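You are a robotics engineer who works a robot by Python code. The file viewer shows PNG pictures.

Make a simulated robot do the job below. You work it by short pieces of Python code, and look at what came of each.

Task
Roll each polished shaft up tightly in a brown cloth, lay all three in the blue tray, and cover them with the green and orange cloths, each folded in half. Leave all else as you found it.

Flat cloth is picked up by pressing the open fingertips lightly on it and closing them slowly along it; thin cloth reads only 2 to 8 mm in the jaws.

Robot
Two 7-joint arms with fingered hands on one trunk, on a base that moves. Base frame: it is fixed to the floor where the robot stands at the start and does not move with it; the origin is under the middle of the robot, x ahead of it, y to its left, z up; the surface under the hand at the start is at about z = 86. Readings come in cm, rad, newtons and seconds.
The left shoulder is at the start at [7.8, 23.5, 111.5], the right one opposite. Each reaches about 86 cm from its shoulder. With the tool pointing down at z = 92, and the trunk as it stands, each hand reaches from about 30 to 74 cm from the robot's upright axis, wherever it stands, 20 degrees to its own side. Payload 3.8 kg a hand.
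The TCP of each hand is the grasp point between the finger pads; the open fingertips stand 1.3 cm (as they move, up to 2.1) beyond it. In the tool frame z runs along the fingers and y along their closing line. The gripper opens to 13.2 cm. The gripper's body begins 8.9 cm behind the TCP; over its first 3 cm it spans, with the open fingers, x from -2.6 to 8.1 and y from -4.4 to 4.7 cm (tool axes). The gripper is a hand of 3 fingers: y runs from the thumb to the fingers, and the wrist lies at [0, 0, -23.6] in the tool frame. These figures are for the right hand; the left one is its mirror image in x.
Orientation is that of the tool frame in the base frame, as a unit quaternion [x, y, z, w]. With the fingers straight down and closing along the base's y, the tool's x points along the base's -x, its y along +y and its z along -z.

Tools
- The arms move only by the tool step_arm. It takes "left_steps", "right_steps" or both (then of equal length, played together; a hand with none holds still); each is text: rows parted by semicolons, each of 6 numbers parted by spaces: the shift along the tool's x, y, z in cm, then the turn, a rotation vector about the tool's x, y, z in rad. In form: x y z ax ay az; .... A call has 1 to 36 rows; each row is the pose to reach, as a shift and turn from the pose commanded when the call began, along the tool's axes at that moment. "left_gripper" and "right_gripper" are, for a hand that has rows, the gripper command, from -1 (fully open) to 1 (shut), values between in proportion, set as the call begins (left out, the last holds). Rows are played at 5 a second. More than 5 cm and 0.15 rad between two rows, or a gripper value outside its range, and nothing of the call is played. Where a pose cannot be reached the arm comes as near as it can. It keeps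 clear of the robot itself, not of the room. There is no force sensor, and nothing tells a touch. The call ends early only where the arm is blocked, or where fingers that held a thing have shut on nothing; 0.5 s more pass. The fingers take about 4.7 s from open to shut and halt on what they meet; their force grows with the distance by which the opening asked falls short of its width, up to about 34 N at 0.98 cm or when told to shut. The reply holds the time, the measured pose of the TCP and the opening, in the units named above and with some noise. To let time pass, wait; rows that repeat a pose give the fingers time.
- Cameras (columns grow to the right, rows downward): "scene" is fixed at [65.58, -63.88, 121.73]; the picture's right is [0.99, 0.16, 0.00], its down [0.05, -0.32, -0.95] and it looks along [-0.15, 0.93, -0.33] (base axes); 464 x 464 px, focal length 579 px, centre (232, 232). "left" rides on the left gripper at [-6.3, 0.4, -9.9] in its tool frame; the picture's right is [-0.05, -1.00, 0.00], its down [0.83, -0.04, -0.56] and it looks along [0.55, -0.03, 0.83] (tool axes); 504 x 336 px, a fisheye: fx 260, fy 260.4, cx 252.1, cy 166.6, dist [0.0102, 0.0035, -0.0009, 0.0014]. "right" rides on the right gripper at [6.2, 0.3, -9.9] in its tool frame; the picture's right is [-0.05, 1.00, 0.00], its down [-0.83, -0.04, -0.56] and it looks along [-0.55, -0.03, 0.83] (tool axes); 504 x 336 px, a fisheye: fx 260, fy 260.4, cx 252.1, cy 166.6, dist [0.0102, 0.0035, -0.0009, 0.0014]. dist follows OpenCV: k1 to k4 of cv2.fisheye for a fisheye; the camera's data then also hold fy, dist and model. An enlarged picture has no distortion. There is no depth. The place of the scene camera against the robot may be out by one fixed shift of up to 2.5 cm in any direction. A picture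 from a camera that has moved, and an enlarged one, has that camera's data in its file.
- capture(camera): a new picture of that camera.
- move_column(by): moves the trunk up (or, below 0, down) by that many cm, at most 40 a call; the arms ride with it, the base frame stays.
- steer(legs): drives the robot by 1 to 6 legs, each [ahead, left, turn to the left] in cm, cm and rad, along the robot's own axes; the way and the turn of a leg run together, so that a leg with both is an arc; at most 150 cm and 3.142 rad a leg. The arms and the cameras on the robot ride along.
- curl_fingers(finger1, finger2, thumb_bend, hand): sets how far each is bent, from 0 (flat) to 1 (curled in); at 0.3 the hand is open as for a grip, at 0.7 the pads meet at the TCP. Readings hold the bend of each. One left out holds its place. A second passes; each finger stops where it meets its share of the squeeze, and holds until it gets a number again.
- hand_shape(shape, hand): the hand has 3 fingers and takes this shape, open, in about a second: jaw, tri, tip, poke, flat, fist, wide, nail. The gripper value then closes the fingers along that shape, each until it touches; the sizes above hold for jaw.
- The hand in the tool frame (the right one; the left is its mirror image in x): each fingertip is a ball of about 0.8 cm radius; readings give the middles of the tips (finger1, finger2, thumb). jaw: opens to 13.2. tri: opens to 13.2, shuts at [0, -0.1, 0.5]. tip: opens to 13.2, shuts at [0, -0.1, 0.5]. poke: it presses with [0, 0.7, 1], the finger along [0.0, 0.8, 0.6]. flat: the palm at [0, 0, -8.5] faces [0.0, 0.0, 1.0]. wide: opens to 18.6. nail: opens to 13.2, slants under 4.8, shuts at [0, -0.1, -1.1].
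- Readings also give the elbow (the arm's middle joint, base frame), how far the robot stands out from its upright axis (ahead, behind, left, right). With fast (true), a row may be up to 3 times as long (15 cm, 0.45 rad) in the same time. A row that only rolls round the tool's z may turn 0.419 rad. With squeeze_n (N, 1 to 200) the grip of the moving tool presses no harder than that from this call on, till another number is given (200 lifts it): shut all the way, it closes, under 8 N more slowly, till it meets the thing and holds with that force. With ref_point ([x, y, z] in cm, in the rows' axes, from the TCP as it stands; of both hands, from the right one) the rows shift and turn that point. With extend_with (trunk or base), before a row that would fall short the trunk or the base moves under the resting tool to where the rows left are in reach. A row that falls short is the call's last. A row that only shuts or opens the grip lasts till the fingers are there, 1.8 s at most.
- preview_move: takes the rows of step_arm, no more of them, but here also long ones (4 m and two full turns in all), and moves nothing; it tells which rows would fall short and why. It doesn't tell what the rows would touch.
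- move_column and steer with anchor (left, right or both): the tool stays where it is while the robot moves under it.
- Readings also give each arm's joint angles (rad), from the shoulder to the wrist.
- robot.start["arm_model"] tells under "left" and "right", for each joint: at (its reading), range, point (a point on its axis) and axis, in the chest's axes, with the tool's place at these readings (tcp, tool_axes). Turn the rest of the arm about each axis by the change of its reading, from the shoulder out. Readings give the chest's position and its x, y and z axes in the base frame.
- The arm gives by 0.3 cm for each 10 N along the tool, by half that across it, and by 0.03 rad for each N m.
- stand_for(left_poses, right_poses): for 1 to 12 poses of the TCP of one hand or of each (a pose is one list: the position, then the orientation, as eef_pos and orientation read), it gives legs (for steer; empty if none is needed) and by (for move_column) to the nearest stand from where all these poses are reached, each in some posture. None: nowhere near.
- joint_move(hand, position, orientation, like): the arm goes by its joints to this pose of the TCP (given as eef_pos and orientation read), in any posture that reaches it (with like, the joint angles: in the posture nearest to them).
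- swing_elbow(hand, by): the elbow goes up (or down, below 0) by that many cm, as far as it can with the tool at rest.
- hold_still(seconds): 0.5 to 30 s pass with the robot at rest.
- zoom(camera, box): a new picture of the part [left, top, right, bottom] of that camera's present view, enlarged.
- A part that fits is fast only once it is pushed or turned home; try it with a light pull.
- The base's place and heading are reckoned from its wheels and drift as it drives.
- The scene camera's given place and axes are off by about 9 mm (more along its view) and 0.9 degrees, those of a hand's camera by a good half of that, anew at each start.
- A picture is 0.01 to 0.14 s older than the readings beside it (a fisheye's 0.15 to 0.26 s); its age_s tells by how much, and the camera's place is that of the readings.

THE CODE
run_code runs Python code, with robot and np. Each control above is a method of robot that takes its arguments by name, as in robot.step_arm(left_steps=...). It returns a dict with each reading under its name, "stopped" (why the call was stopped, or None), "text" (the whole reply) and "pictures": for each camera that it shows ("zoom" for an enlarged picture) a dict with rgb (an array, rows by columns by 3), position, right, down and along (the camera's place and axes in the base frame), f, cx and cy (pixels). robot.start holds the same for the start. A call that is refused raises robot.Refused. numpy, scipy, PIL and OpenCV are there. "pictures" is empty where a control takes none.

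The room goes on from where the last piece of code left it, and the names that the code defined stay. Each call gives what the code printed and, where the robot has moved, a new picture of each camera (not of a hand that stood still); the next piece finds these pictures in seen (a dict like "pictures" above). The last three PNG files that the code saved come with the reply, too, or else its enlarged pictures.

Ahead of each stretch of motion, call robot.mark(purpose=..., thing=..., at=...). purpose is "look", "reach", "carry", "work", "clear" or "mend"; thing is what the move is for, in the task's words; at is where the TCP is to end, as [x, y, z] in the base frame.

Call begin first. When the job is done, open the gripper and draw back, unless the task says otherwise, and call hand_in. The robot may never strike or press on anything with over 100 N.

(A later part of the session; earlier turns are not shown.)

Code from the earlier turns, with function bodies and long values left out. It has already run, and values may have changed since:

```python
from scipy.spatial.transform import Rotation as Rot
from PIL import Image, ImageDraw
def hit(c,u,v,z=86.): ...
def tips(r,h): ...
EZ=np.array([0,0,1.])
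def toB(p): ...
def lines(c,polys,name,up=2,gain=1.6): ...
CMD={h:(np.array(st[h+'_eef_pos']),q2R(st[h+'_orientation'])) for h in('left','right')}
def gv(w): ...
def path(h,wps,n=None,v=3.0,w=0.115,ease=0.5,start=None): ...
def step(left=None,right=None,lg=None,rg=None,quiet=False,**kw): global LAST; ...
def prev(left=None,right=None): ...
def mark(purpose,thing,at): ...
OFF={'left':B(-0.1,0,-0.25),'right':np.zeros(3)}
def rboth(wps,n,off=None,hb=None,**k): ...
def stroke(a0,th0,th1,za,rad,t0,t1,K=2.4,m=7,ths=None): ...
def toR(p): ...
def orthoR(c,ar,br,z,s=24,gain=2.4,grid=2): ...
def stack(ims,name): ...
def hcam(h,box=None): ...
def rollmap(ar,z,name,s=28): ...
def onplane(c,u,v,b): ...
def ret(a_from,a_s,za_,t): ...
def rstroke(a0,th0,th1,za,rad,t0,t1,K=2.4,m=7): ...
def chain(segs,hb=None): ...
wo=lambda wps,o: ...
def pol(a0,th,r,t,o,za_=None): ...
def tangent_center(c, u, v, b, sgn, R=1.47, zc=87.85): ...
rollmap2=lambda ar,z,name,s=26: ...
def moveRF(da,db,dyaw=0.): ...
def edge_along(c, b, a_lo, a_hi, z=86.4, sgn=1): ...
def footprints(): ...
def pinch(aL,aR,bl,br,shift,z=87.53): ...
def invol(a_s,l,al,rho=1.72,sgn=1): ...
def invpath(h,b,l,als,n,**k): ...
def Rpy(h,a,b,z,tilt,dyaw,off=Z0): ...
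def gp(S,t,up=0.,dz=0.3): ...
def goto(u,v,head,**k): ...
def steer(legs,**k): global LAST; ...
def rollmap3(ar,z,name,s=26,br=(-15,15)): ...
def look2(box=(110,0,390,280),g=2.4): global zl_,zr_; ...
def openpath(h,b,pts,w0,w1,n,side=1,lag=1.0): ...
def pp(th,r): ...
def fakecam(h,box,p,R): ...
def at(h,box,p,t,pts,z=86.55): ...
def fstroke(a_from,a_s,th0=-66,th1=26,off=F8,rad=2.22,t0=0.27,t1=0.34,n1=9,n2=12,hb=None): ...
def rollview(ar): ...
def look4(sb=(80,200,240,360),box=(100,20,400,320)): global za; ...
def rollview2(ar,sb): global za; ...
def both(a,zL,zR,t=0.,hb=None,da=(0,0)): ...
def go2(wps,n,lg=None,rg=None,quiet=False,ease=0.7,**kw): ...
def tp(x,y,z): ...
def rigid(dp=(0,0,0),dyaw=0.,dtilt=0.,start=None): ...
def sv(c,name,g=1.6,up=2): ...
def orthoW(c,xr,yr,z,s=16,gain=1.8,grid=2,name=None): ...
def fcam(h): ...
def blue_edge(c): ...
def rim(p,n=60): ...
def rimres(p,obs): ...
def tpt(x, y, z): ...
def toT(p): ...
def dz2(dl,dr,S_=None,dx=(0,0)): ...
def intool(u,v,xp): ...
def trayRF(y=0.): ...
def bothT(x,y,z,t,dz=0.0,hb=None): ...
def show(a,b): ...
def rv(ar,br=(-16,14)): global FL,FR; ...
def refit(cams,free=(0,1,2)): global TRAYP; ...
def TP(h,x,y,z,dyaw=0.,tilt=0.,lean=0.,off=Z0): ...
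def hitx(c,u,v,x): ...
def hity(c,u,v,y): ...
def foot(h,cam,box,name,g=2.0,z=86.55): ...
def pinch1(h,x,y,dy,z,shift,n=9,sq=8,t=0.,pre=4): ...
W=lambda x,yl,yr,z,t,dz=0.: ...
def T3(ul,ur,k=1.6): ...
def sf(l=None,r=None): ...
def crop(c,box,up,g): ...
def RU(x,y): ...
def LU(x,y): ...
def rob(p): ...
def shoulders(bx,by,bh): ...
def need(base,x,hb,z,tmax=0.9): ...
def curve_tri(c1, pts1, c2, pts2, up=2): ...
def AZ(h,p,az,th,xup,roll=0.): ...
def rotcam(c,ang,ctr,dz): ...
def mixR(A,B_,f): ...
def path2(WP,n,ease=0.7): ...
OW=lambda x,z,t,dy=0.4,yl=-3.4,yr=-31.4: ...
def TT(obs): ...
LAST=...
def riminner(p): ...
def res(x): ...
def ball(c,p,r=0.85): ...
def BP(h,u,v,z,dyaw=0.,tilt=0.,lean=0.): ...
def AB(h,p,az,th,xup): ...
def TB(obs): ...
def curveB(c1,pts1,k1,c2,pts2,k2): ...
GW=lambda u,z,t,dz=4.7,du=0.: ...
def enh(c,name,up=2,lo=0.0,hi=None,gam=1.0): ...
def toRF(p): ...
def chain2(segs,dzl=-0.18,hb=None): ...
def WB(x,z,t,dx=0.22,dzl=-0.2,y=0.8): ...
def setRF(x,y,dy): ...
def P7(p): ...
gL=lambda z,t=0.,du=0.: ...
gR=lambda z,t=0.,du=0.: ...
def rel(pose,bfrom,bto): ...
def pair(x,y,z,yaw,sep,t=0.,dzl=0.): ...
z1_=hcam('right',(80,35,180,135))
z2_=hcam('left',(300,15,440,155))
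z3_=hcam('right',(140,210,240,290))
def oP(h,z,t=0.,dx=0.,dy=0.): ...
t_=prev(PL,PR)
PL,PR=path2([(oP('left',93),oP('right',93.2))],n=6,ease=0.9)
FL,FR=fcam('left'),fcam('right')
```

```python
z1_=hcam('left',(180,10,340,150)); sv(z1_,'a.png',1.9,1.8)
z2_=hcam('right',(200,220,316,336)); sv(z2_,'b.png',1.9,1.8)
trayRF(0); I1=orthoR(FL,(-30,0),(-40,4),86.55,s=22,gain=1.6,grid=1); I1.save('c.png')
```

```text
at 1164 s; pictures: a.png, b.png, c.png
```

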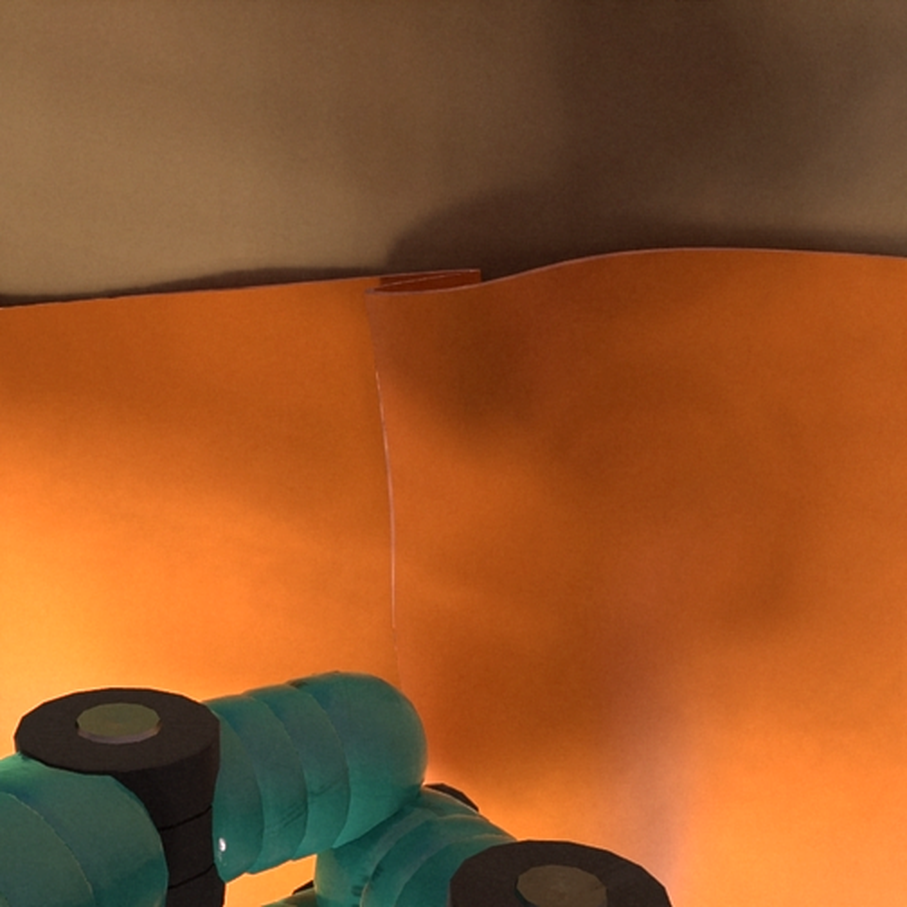

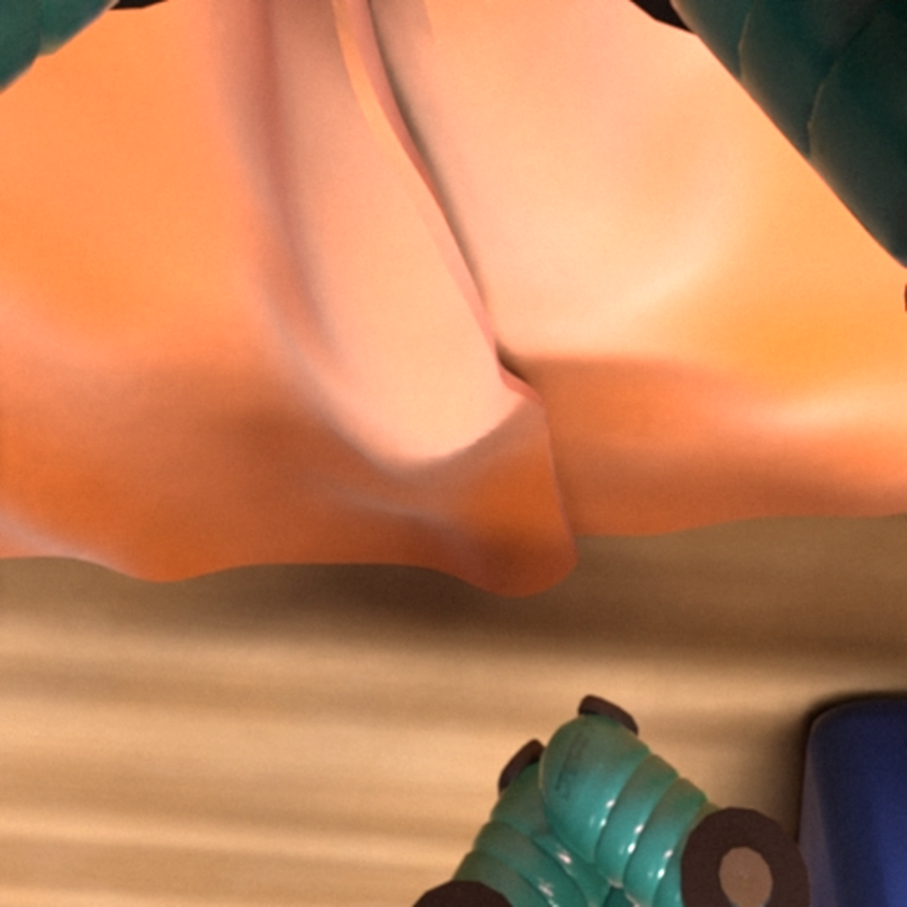

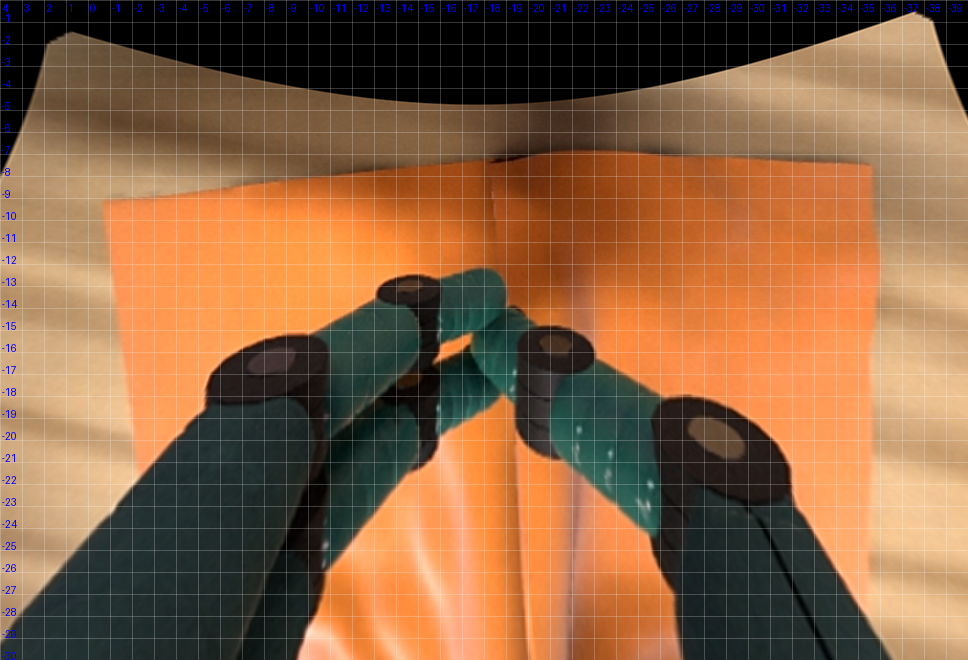

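```python
mark('mend','orange cloth, its middle line: the left pinch missed',oP('left',87.38,-0.015,-0.8,-0.15)[0])
PL=path('left',[oP('left',92.0,0,-0.5,-0.1),oP('left',89.8,-0.012,-0.8,-0.15),oP('left',87.38,-0.015,-0.8,-0.15)],n=14,ease=0.95)
r=step(left=PL,lg=gv(5.2))
FL,FR=fcam('left'),fcam('right'); sv(FL,'a.png',1.7); sv(FR,'b.png',1.9)
```

```text
t=1167.4 left: B[ 49.26 -68.16  87.38] err[-0.02 -0.1   0.25] rot[-0.007 -0.002  0.003] w=5.25 tips=[[-1.22, 3.4, 0.51], [1.19, 3.4, 0.43], [0.05, -3.47, 0.39]]
at 1167 s; pictures: scene, left, a.png, b.png
```

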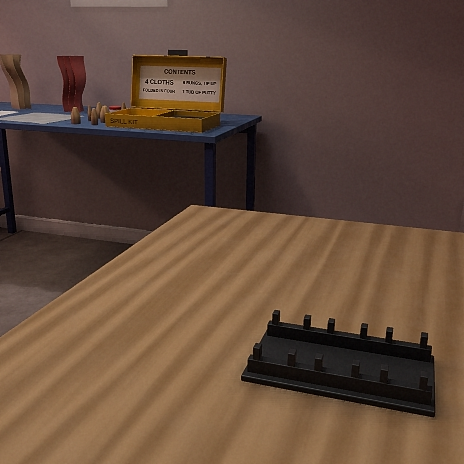

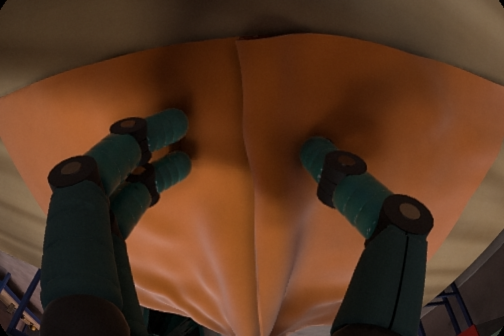

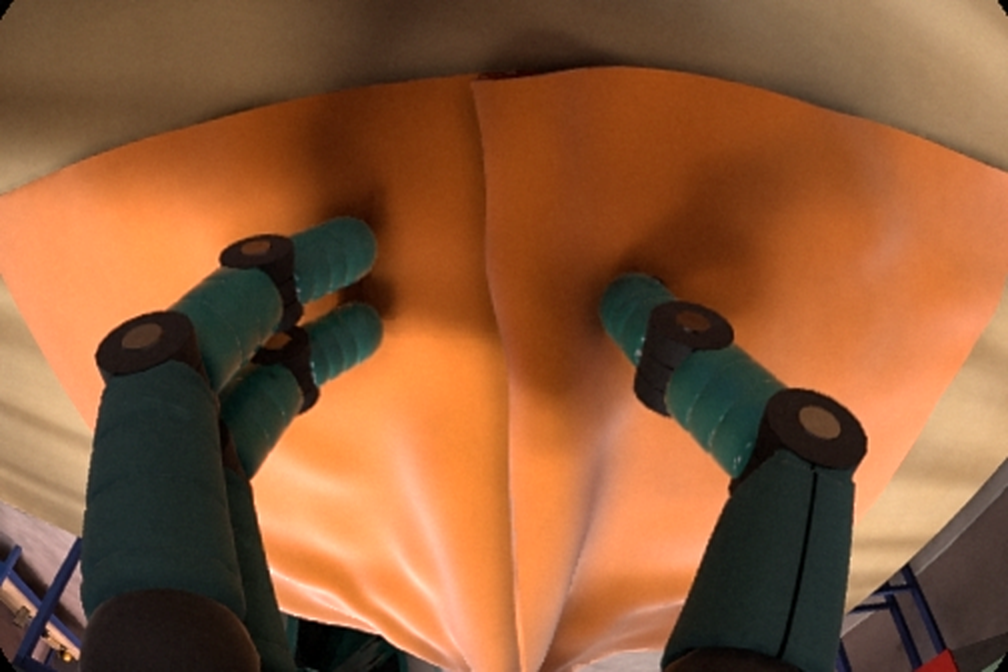

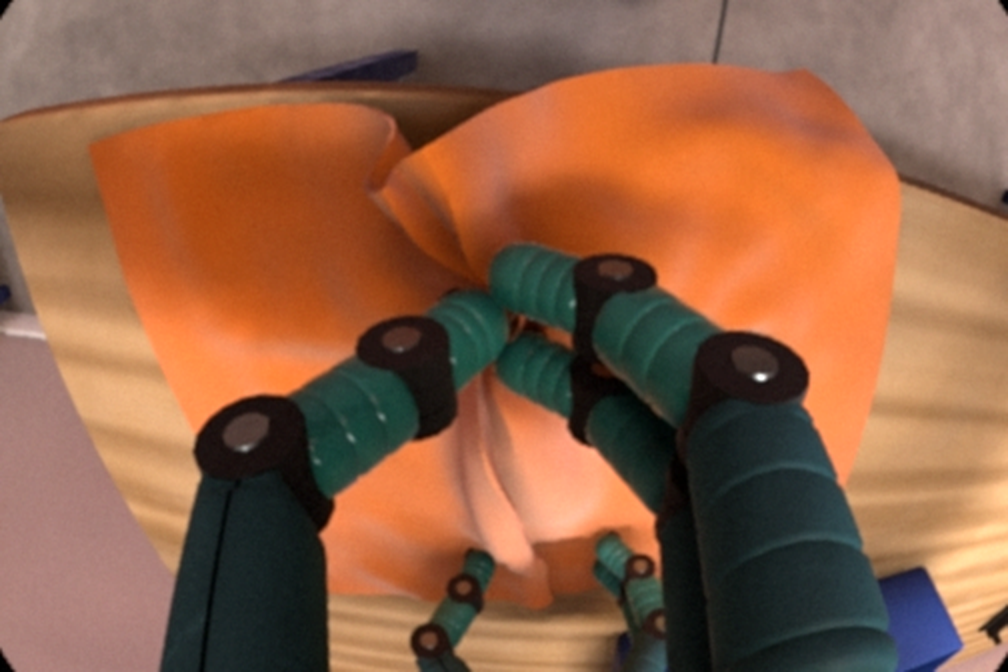

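```python
r=step(left=[CMD['left']]*12,lg=1,squeeze_n=8)
FL,FR=fcam('left'),fcam('right'); sv(FL,'a.png',1.7)
z1_=hcam('left',(180,40,330,190)); sv(z1_,'b.png',2.1,1.8)
z2_=hcam('right',(210,225,316,336)); sv(z2_,'c.png',2.0,1.8)
```

```text
t=1172.6 left: B[ 49.23 -68.16  87.38] err[-0.05 -0.1   0.25] rot[-0.003 -0.002  0.003] w=0.13 tips=[[-1.14, 0.7, 0.5], [1.24, 0.52, 0.46], [-0.03, -1.16, 0.44]]
at 1173 s; pictures: scene, left, a.png, b.png, c.png
```

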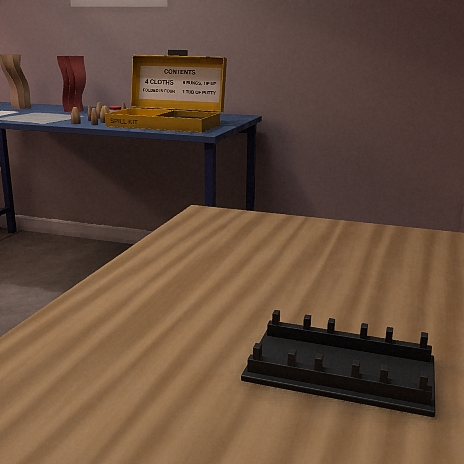

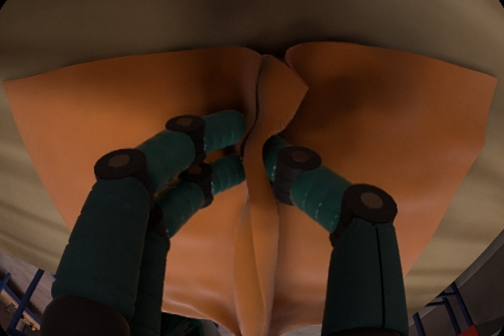

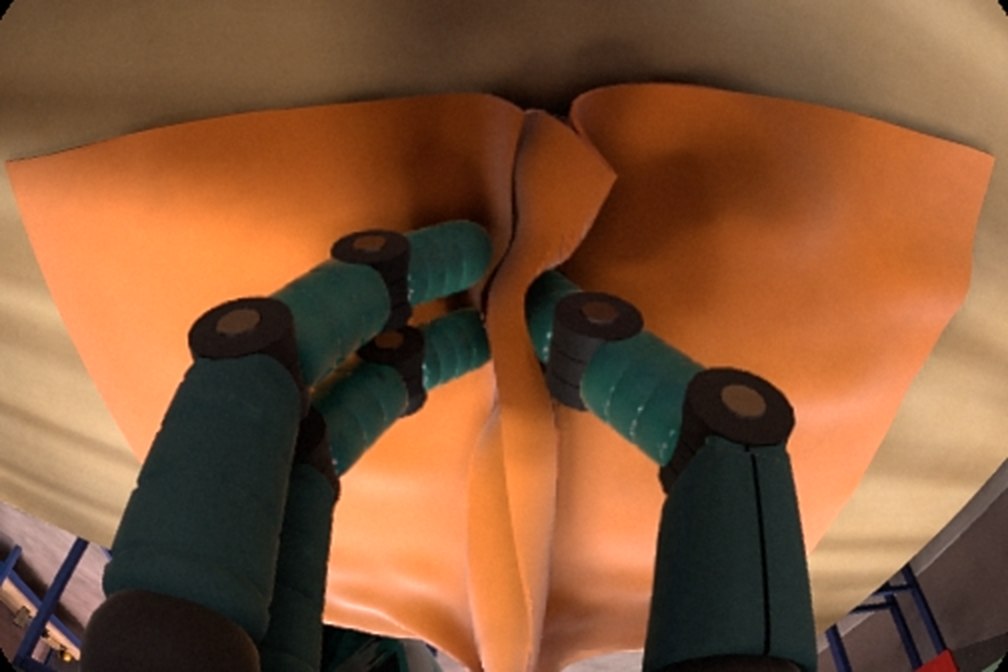

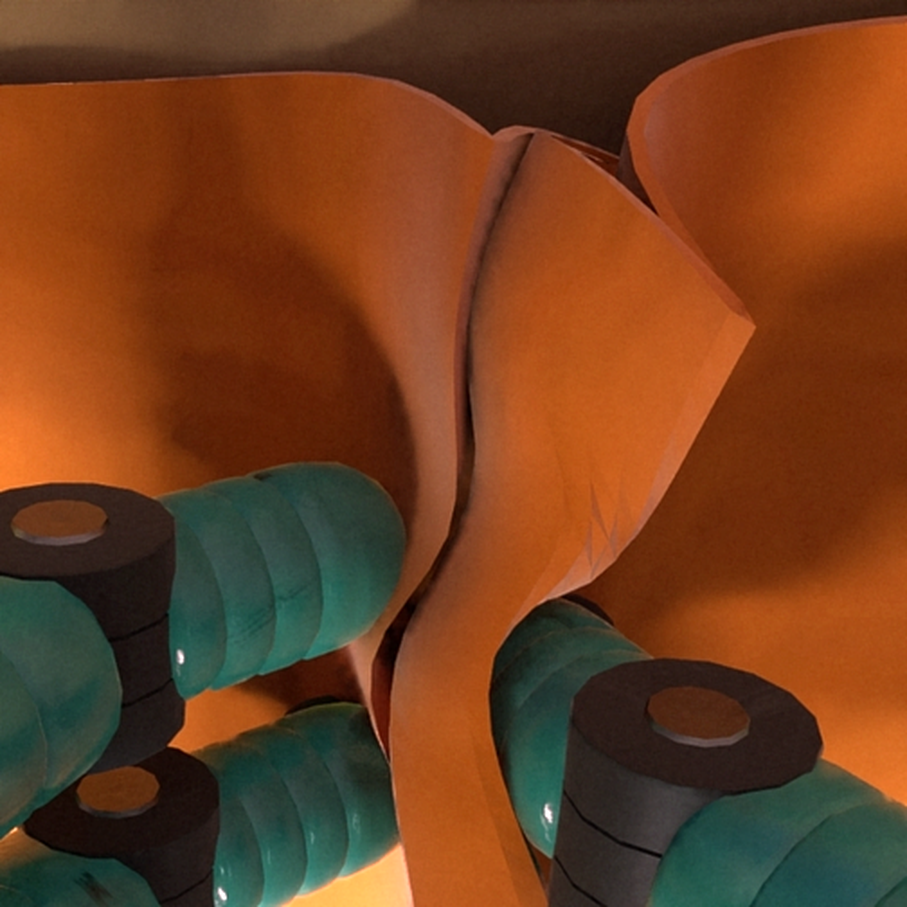

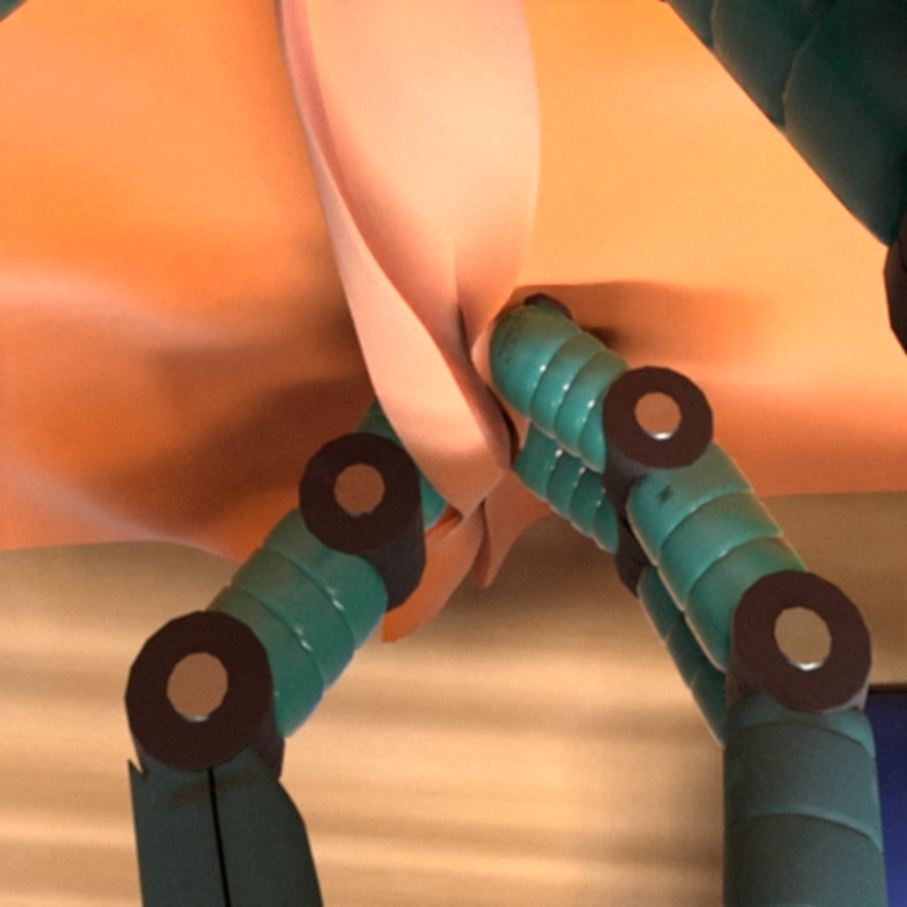

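```python
cl_=toT(hit(FL,8/2,160/2,86.6)); cr_=toT(hit(FL,993/2,157/2,86.6)); print(cl_,cr_,toT(tips(LAST,'left')).round(2) if False else [toT(t).round(2) for t in tips(LAST,'left')])
DZ=-1.5
BT=np.array([-0.5,-47.0,-0.05]); bnow=np.array(LAST['robot x, y, heading'])
T_=tuple(rel(p,BT,bnow) for p in (TP('left',-6,8.6,117+DZ,0,0.15),TP('right',-6,-8.6,117,0,0.15)))
c=[toT(p[0]) for p in T_]; m=(c[0]+c[1])/2; yawT=float(np.arctan2(-(c[0]-c[1])[0],(c[0]-c[1])[1])); print(c,m,yawT)
Y0=-np.pi/2-0.035
WP=[(oP('left',93.0+DZ+3,0,-0.8,-0.15),oP('right',96,0)),(oP('left',104+DZ,0,-0.8,-0.15),oP('right',104,0)),pair(-21.3,-19.2,108.5,Y0+0.08,18.2,0.02,DZ),
    pair(-21.3+(m[0]+21.3)*0.5,-19.2+(m[1]+19.2)*0.5,114,Y0+(yawT-Y0)*0.52,17.8,0.09,DZ),T_]
PL,PR=path2(WP,n=32,ease=0.7)
print([round(float(np.linalg.norm(a[0]-b[0])),1) for a,b in zip(PL,PR)])
t_=prev(PL,PR)
```

```text
[-7.9798991  -3.96755611 86.6       ] [ -7.21996815 -32.80964647  86.6       ] [array([-11.31, -17.95,  86.89]), array([-13.69, -18.05,  86.92]), array([-12.48, -19.77,  86.93])]
[array([-23.79015338, -23.83816857, 115.25      ]), array([-31.93128153, -39.01543653, 117.        ])] [-27.86071746 -31.42680255 116.125     ] -0.49234395747421067
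[19.0, 18.9, 18.7, 18.6, 18.5, 18.4, 18.3, 18.3, 18.2, 18.3, 18.3, 18.3, 18.2, 18.2, 18.2, 18.1, 17.9, 17.9, 17.8, 17.8, 17.8, 17.7, 17.7, 17.6, 17.6, 17.5, 17.5, 17.4, 17.4, 17.3, 17.3, 17.3]
every row is in reach
at 1173 s; pictures: scene
```

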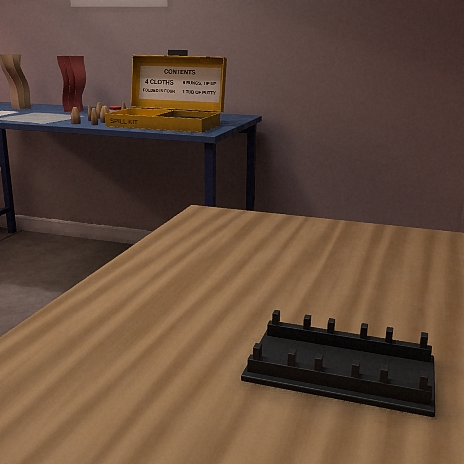

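```python
DZ=-2.3
T_=tuple(rel(p,BT,bnow) for p in (TP('left',-6,8.6,116.5+DZ,0,0.15),TP('right',-6,-8.6,116.5,0,0.15)))
WP=[(oP('left',96+DZ-0.3,0,-0.8,-0.15),oP('right',96,0)),(oP('left',103+DZ,0,-0.8,-0.15),oP('right',103,0)),pair(-21.3,-19.2,107.5,Y0+0.08,18.1,0.02,DZ),
    pair(-21.3+(m[0]+21.3)*0.5,-19.2+(m[1]+19.2)*0.5,113.3,Y0+(yawT-Y0)*0.52,17.7,0.09,DZ),T_]
PL,PR=path2(WP,n=33,ease=0.7)
t_=prev(PL,PR)
if 'every row is in reach' in t_:
    mark('work','orange cloth, fold it in half',PR[-1][0])
    r=step(PL,PR)
    FL,FR=fcam('left'),fcam('right'); sv(FL,'a.png',1.7); sv(FR,'b.png',1.9)
```

```text
every row is in reach
t=1179.7 left: B[ 39.34 -75.93 113.93] err[-0.05 -0.12 -0.02] rot[0.003 0.003 0.001] w=0.03 tips=[[-1.14, 0.7, 0.5], [1.24, 0.52, 0.46], [0.03, -1.07, 0.43]]
t=1179.7 right: B[ 34.76 -92.54 116.46] err[-0.13 -0.1  -0.04] rot[-0.005  0.     0.001] w=0.0 tips=[[1.14, 0.43, 0.56], [-1.26, 0.4, 0.5], [0.03, -0.89, 0.33]]
at 1180 s; pictures: scene, right, left, a.png, b.png
```

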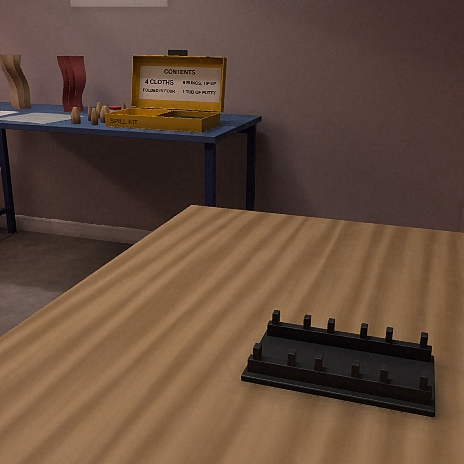

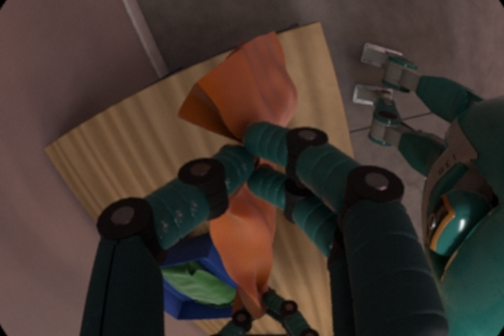

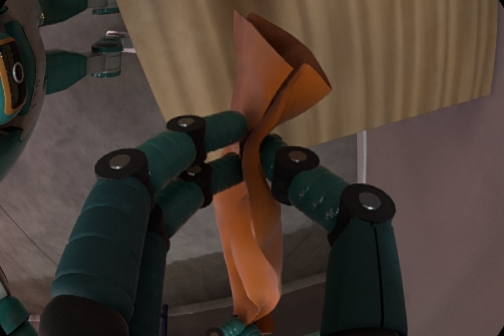

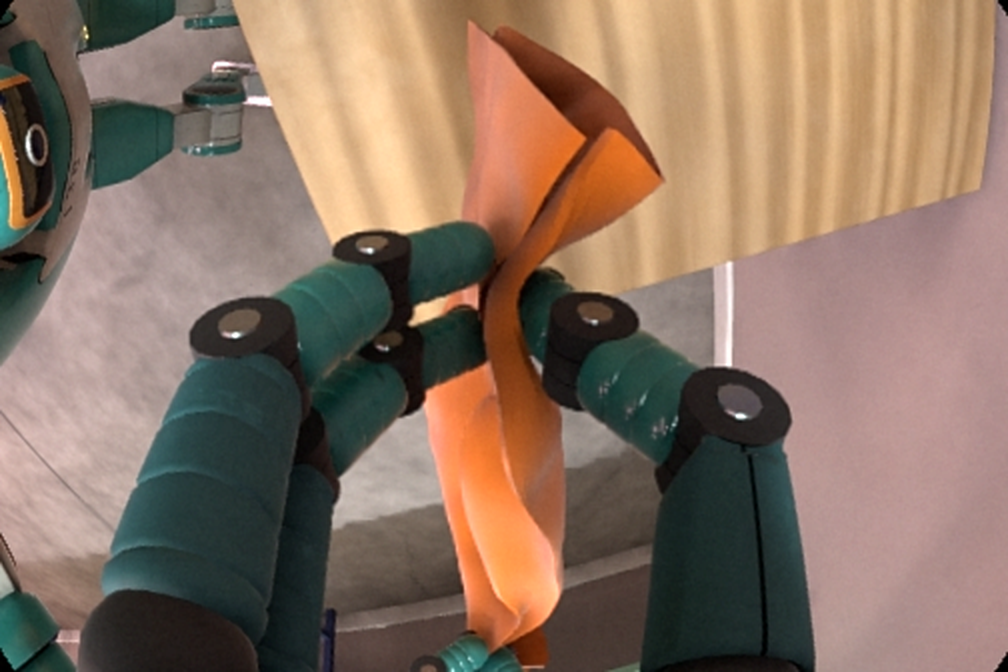

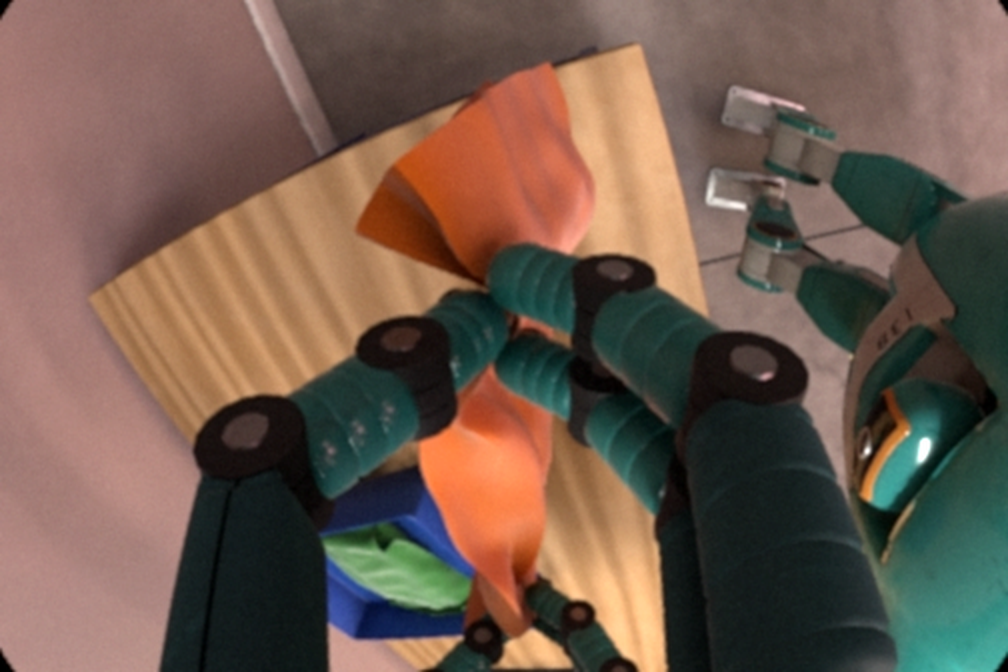

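```python
mark('carry','orange cloth, folded in half, onto the green one',tpt(25,-9,94))
q=toB(np.array([BT[0],BT[1],0])); leg=goto(q[0],q[1],BT[2]); print(leg)
r=steer([leg])
print([toT(CMD[h][0]-OFF[h]).round(1) for h in('left','right')])
PL,PR=path2([W(2.5,7.4,-7.6,116.0,0.15,DZ),W(9.0,6.3,-6.5,114.6,0.15,DZ)],n=14,ease=1)
t_=prev(PL,PR)
if 'every row is in reach' in t_:
    r=step(PL,PR)
    FL,FR=fcam('left'),fcam('right'); p_=refit([FL,FR])
    lines(FL,[rim(p_)],'a.png',2,1.9); lines(FR,[rim(p_)],'b.png',2,2.1)
```

```text
[5.777517850265835, 15.832655766013247, 0.49800000000000005]
None [-1.2, -47.21, -0.047] [  6.53 -46.77   0.  ]
left [ 49.26 -40.69 113.92]
right [ 53.26 -57.5  116.48]
[array([ -6.1,   8.1, 114.2]), array([ -6.1,  -9.1, 116.5])]
every row is in reach
t=1187.4 left: B[ 64.43 -39.12 112.11] err[ 0.02 -0.08  0.06] rot[-0.005 -0.006 -0.   ] w=0.03 tips=[[-1.14, 0.7, 0.5], [1.24, 0.52, 0.46], [0.03, -1.07, 0.43]]
t=1187.4 right: B[ 67.36 -51.45 114.59] err[-0.05  0.06 -0.01] rot[-0.003 -0.005 -0.003] w=0.0 tips=[[1.14, 0.43, 0.56], [-1.26, 0.4, 0.5], [0.03, -0.89, 0.33]]
fit [ 66.43  -54.693   0.061  18.315  13.847  94.902] was [ 66.474 -54.778   0.064  18.315  13.847  94.902] 690 946
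at 1188 s; pictures: scene, right, left, a.png, b.png
```

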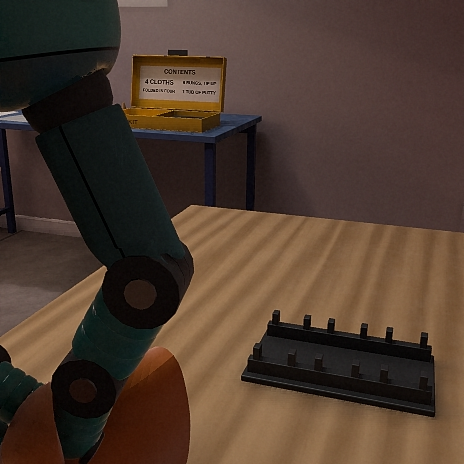

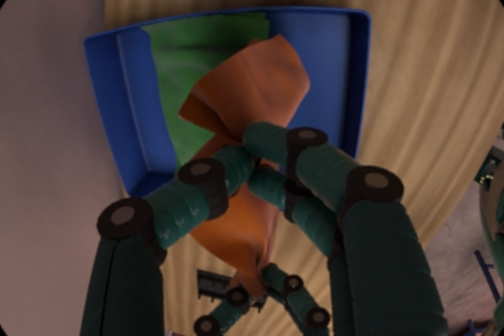

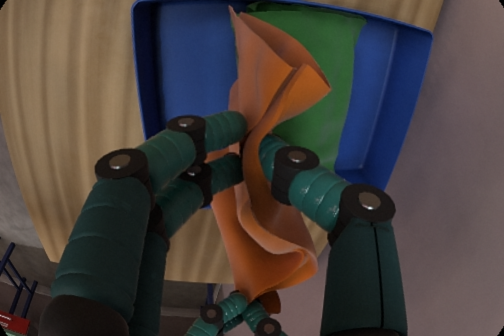

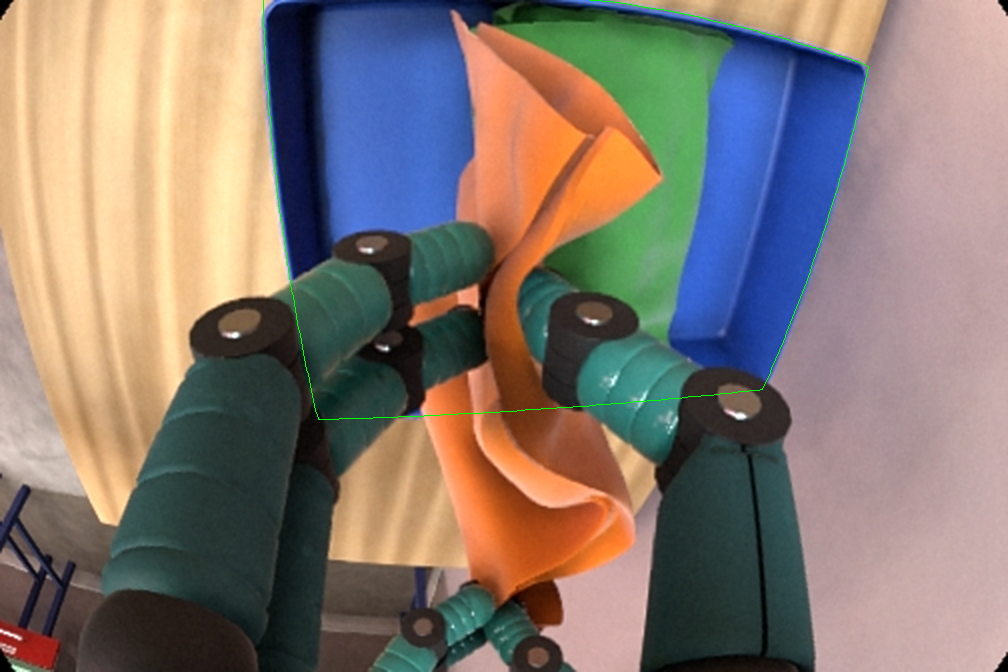

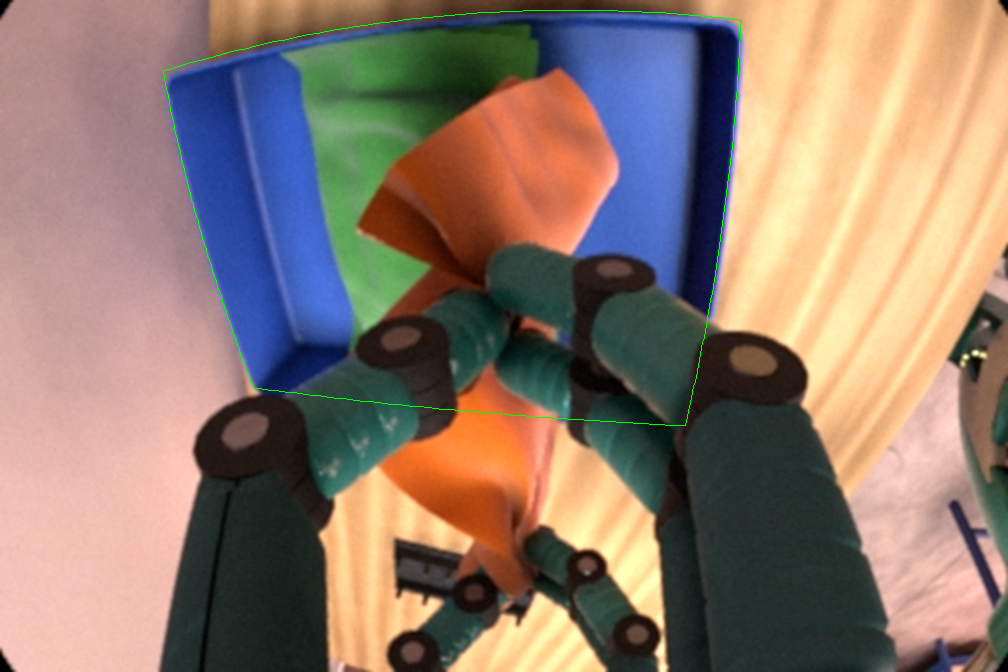

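```python
TRAYP=p_.copy(); trayRF(0)
print([toT(CMD[h][0]-OFF[h]).round(2) for h in('left','right')])
print(toT(hit(FL,455/2,12/2,97)).round(1),toT(hit(FR,560/2,68/2,97)).round(1))
PL,PR=path2([W(9.0,5.2,-7.6,114.2,0.15,DZ),W(8.9,5.2,-7.7,111.8,0.15,DZ),W(8.6,6.4,-8.6,109.2,0.15,DZ),W(8.5,7.4,-9.0,106.8,0.15,DZ)],n=16,ease=0.9)
r=step(PL,PR,quiet=True)
FL,FR=fcam('left'),fcam('right')
zl_=hcam('left',(140,0,360,220)); sv(zl_,'a.png',2.0,1.8); zr_=hcam('right',(150,0,370,220)); sv(zr_,'b.png',2.2,1.8)
```

```text
[array([  9.02,   6.19, 112.3 ]), array([  9.06,  -6.61, 114.6 ])]
[ 9.  12.6 97. ] [  9.  -10.8  97. ]
at 1193 s; pictures: scene, right, left, a.png, b.png
```

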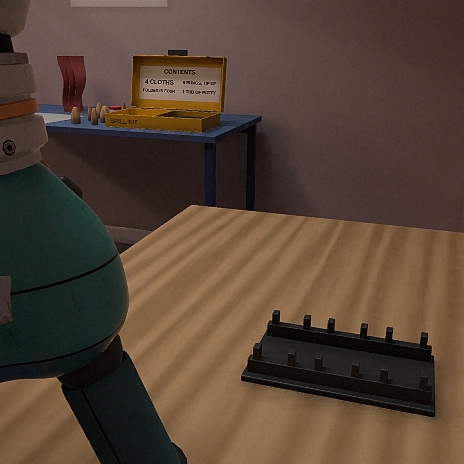

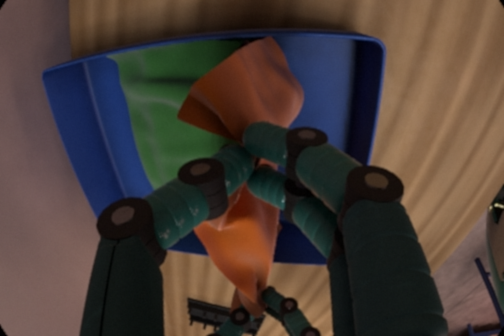

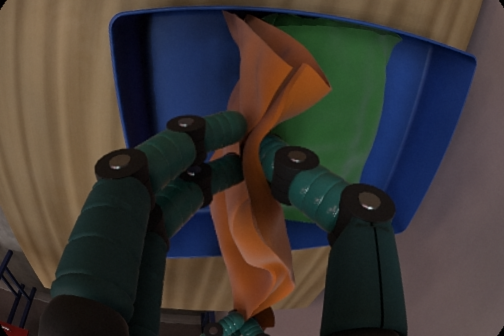

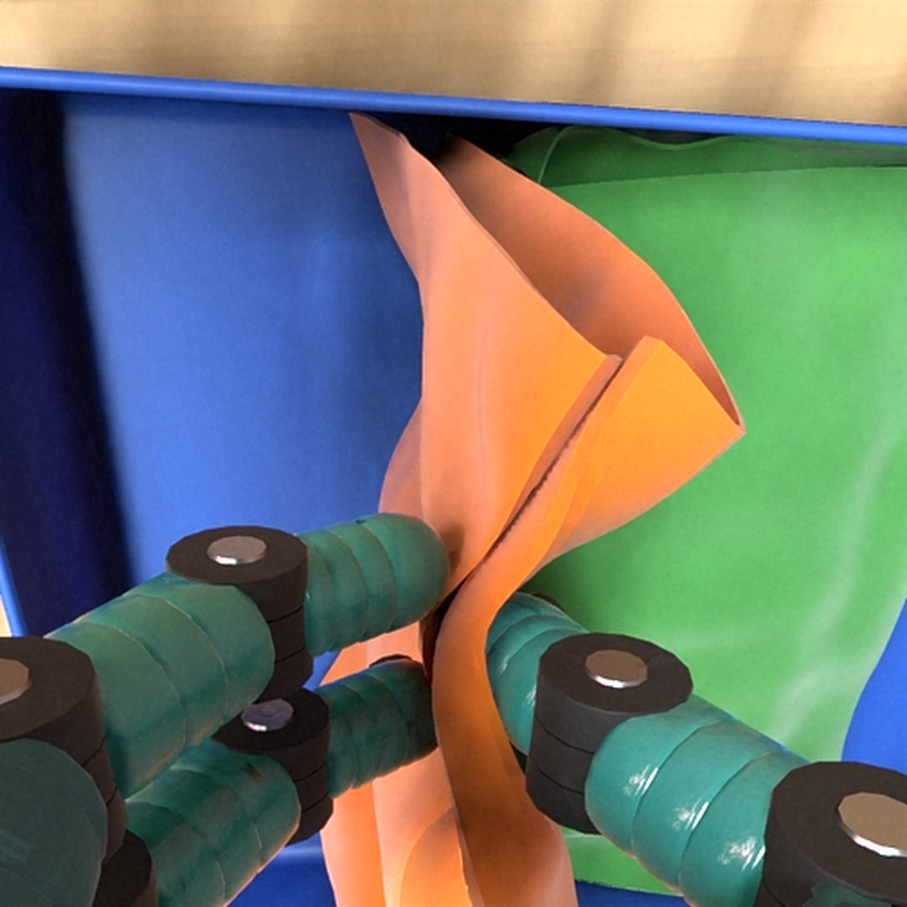

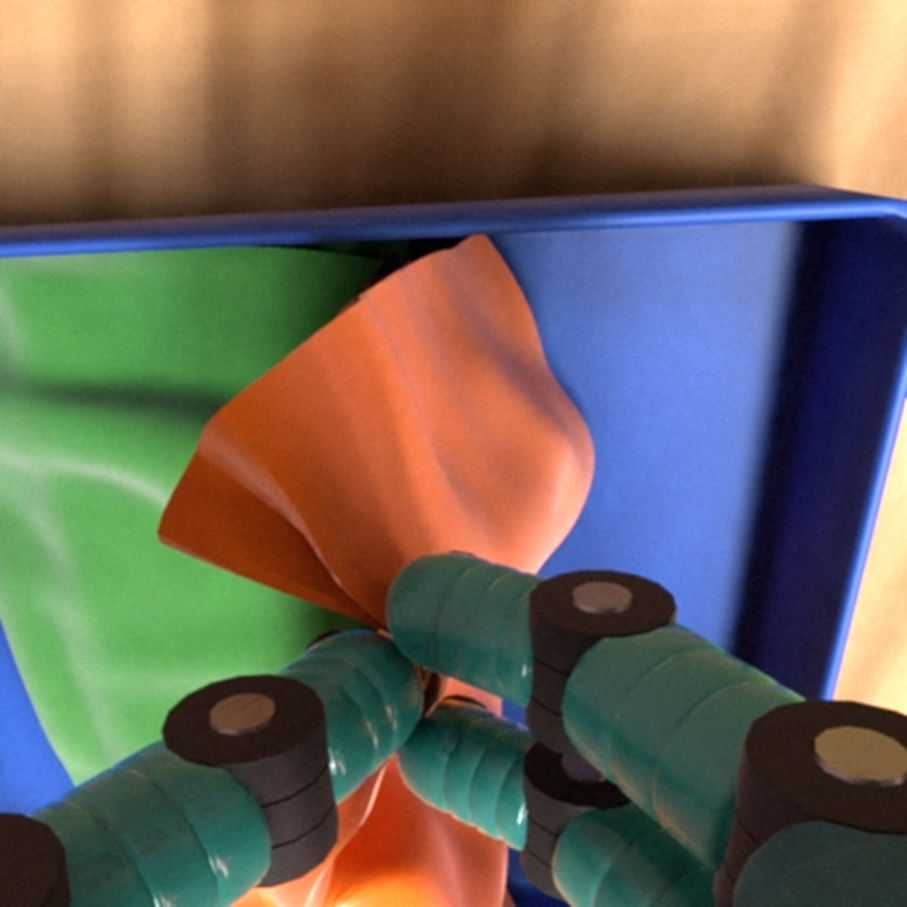

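```python
W2=lambda xl,xr,yl,yr,zl,zr,t:(TP('left',xl,yl,zl,0,t),TP('right',xr,yr,zr,0,t))
WP=[W2(8.7,8.7,7.6,-9.1,102.4,104.7,0.15),W2(10.7,11.0,7.8,-9.1,101.5,103.7,0.18),W2(12.6,13.2,8.0,-9.1,100.7,102.8,0.21),W2(14.9,16.0,8.3,-9.1,99.0,100.8,0.25),
    W2(17.5,19.0,8.6,-9.1,96.9,98.2,0.29),W2(20.4,22.4,8.8,-9.1,94.7,95.4,0.34),W2(22.8,24.8,8.9,-9.1,93.6,94.0,0.38)]
PL,PR=path2(WP,n=26,ease=0.6)
t_=prev(PL,PR)
if 'every row is in reach' in t_:
    r=step(PL,PR)
    FL,FR=fcam('left'),fcam('right'); sv(FL,'a.png',2.0); sv(FR,'b.png',2.2)
```

```text
every row is in reach
t=1198.3 left: B[ 77.24 -33.37  93.44] err[-0.   -0.05  0.09] rot[-0.001 -0.    -0.004] w=0.03 tips=[[-1.14, 0.7, 0.5], [1.24, 0.52, 0.46], [0.03, -1.07, 0.43]]
t=1198.3 right: B[ 83.31 -50.43  94.04] err[-0.01 -0.01  0.04] rot[-0.002 -0.     0.002] w=0.0 tips=[[1.14, 0.43, 0.56], [-1.26, 0.4, 0.5], [0.03, -0.89, 0.33]]
at 1199 s; pictures: scene, right, left, a.png, b.png
```

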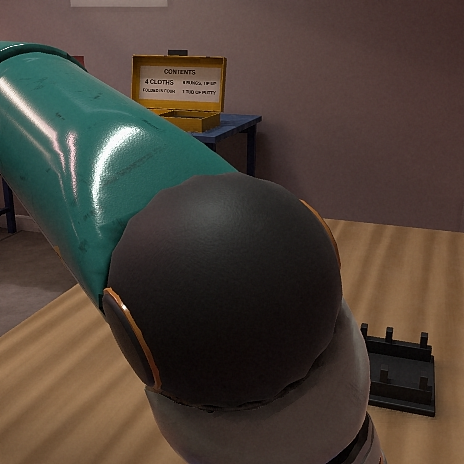

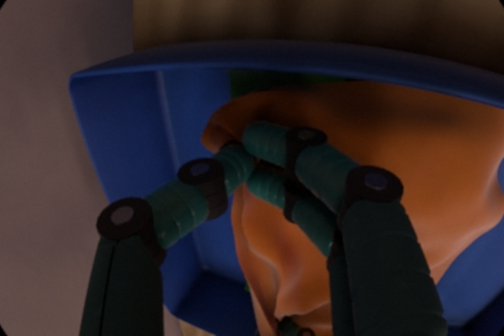

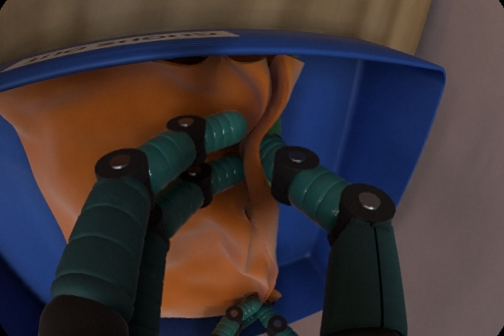

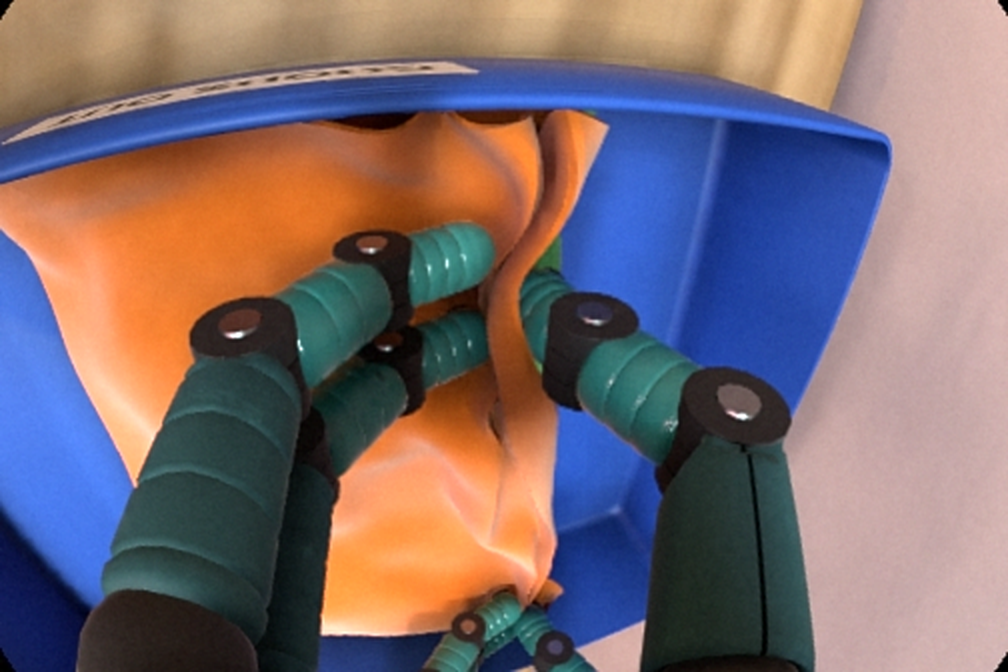

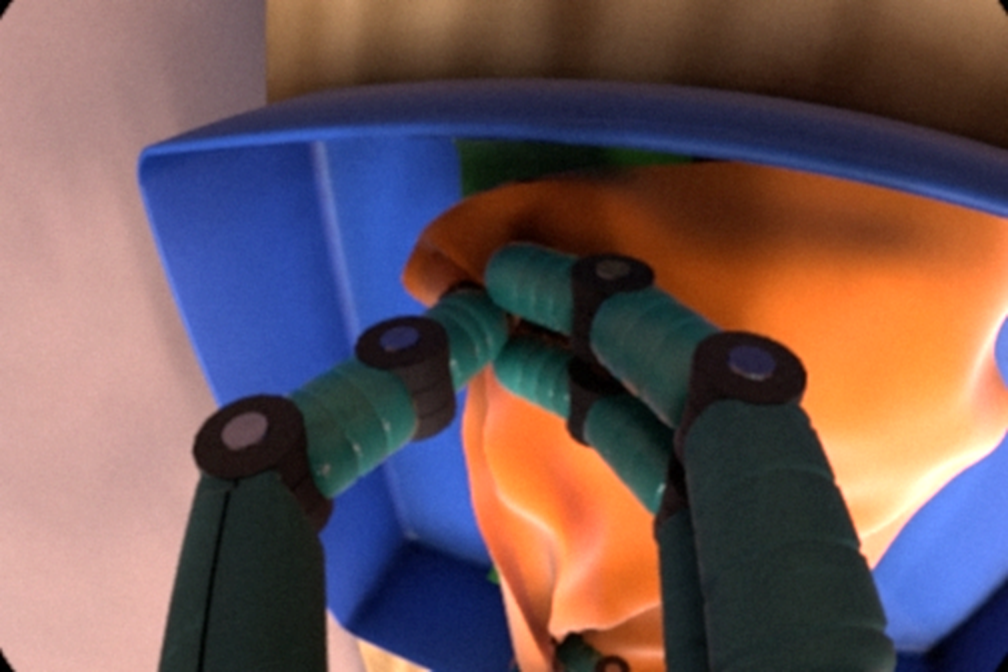

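```python
mark('clear','orange cloth',tpt(12,-7,110))
PL,PR=path2([W2(24.6,25.7,8.9,-9.1,94.0,94.4,0.39),W2(27.0,26.6,8.8,-9.1,94.4,94.8,0.42)],n=8,ease=0.3)
t_=prev(PL,PR)
if 'every row is in reach' in t_:
    r=step(PL,PR,lg=gv(3.6),rg=gv(3.6),quiet=True)
    PL,PR=path2([W2(27.2,26.6,8.8,-9.0,98.5,98.5,0.42),W(22,7.6,-8.0,105.5,0.32),W(12,6.5,-7.0,110,0.15)],n=14,ease=0.7)
    r=step(PL,PR)
    FL,FR=fcam('left'),fcam('right')
    ZL=hcam('left',(150,0,390,240)); ZR=hcam('right',(120,0,360,240)); sv(ZL,'a.png',2.0,2); sv(ZR,'b.png',2.3,2)
    trayRF(0); I1=orthoR(FL,(2,34),(-16,16),90,s=18); I2=orthoR(FR,(2,34),(-16,16),90,s=18)
    I=Image.new('RGB',(I1.width*2+10,I1.height)); I.paste(I1,(0,0)); I.paste(I2,(I1.width+10,0)); I.save('c.png')
```

```text
every row is in reach
t=1204.0 left: B[ 67.26 -38.16 109.84] err[ 0.   -0.09  0.09] rot[-0.002 -0.003  0.003] w=3.69 tips=[[-1.21, 2.52, 0.5], [1.18, 2.62, 0.51], [-0.02, -2.68, 0.46]]
t=1204.0 right: B[ 70.31 -51.23 109.96] err[-0.05 -0.   -0.04] rot[-0.005 -0.    -0.   ] w=3.58 tips=[[1.19, 2.54, 0.52], [-1.27, 2.57, 0.54], [-0.02, -2.62, 0.39]]
at 1204 s; pictures: scene, right, left, a.png, b.png, c.png
```

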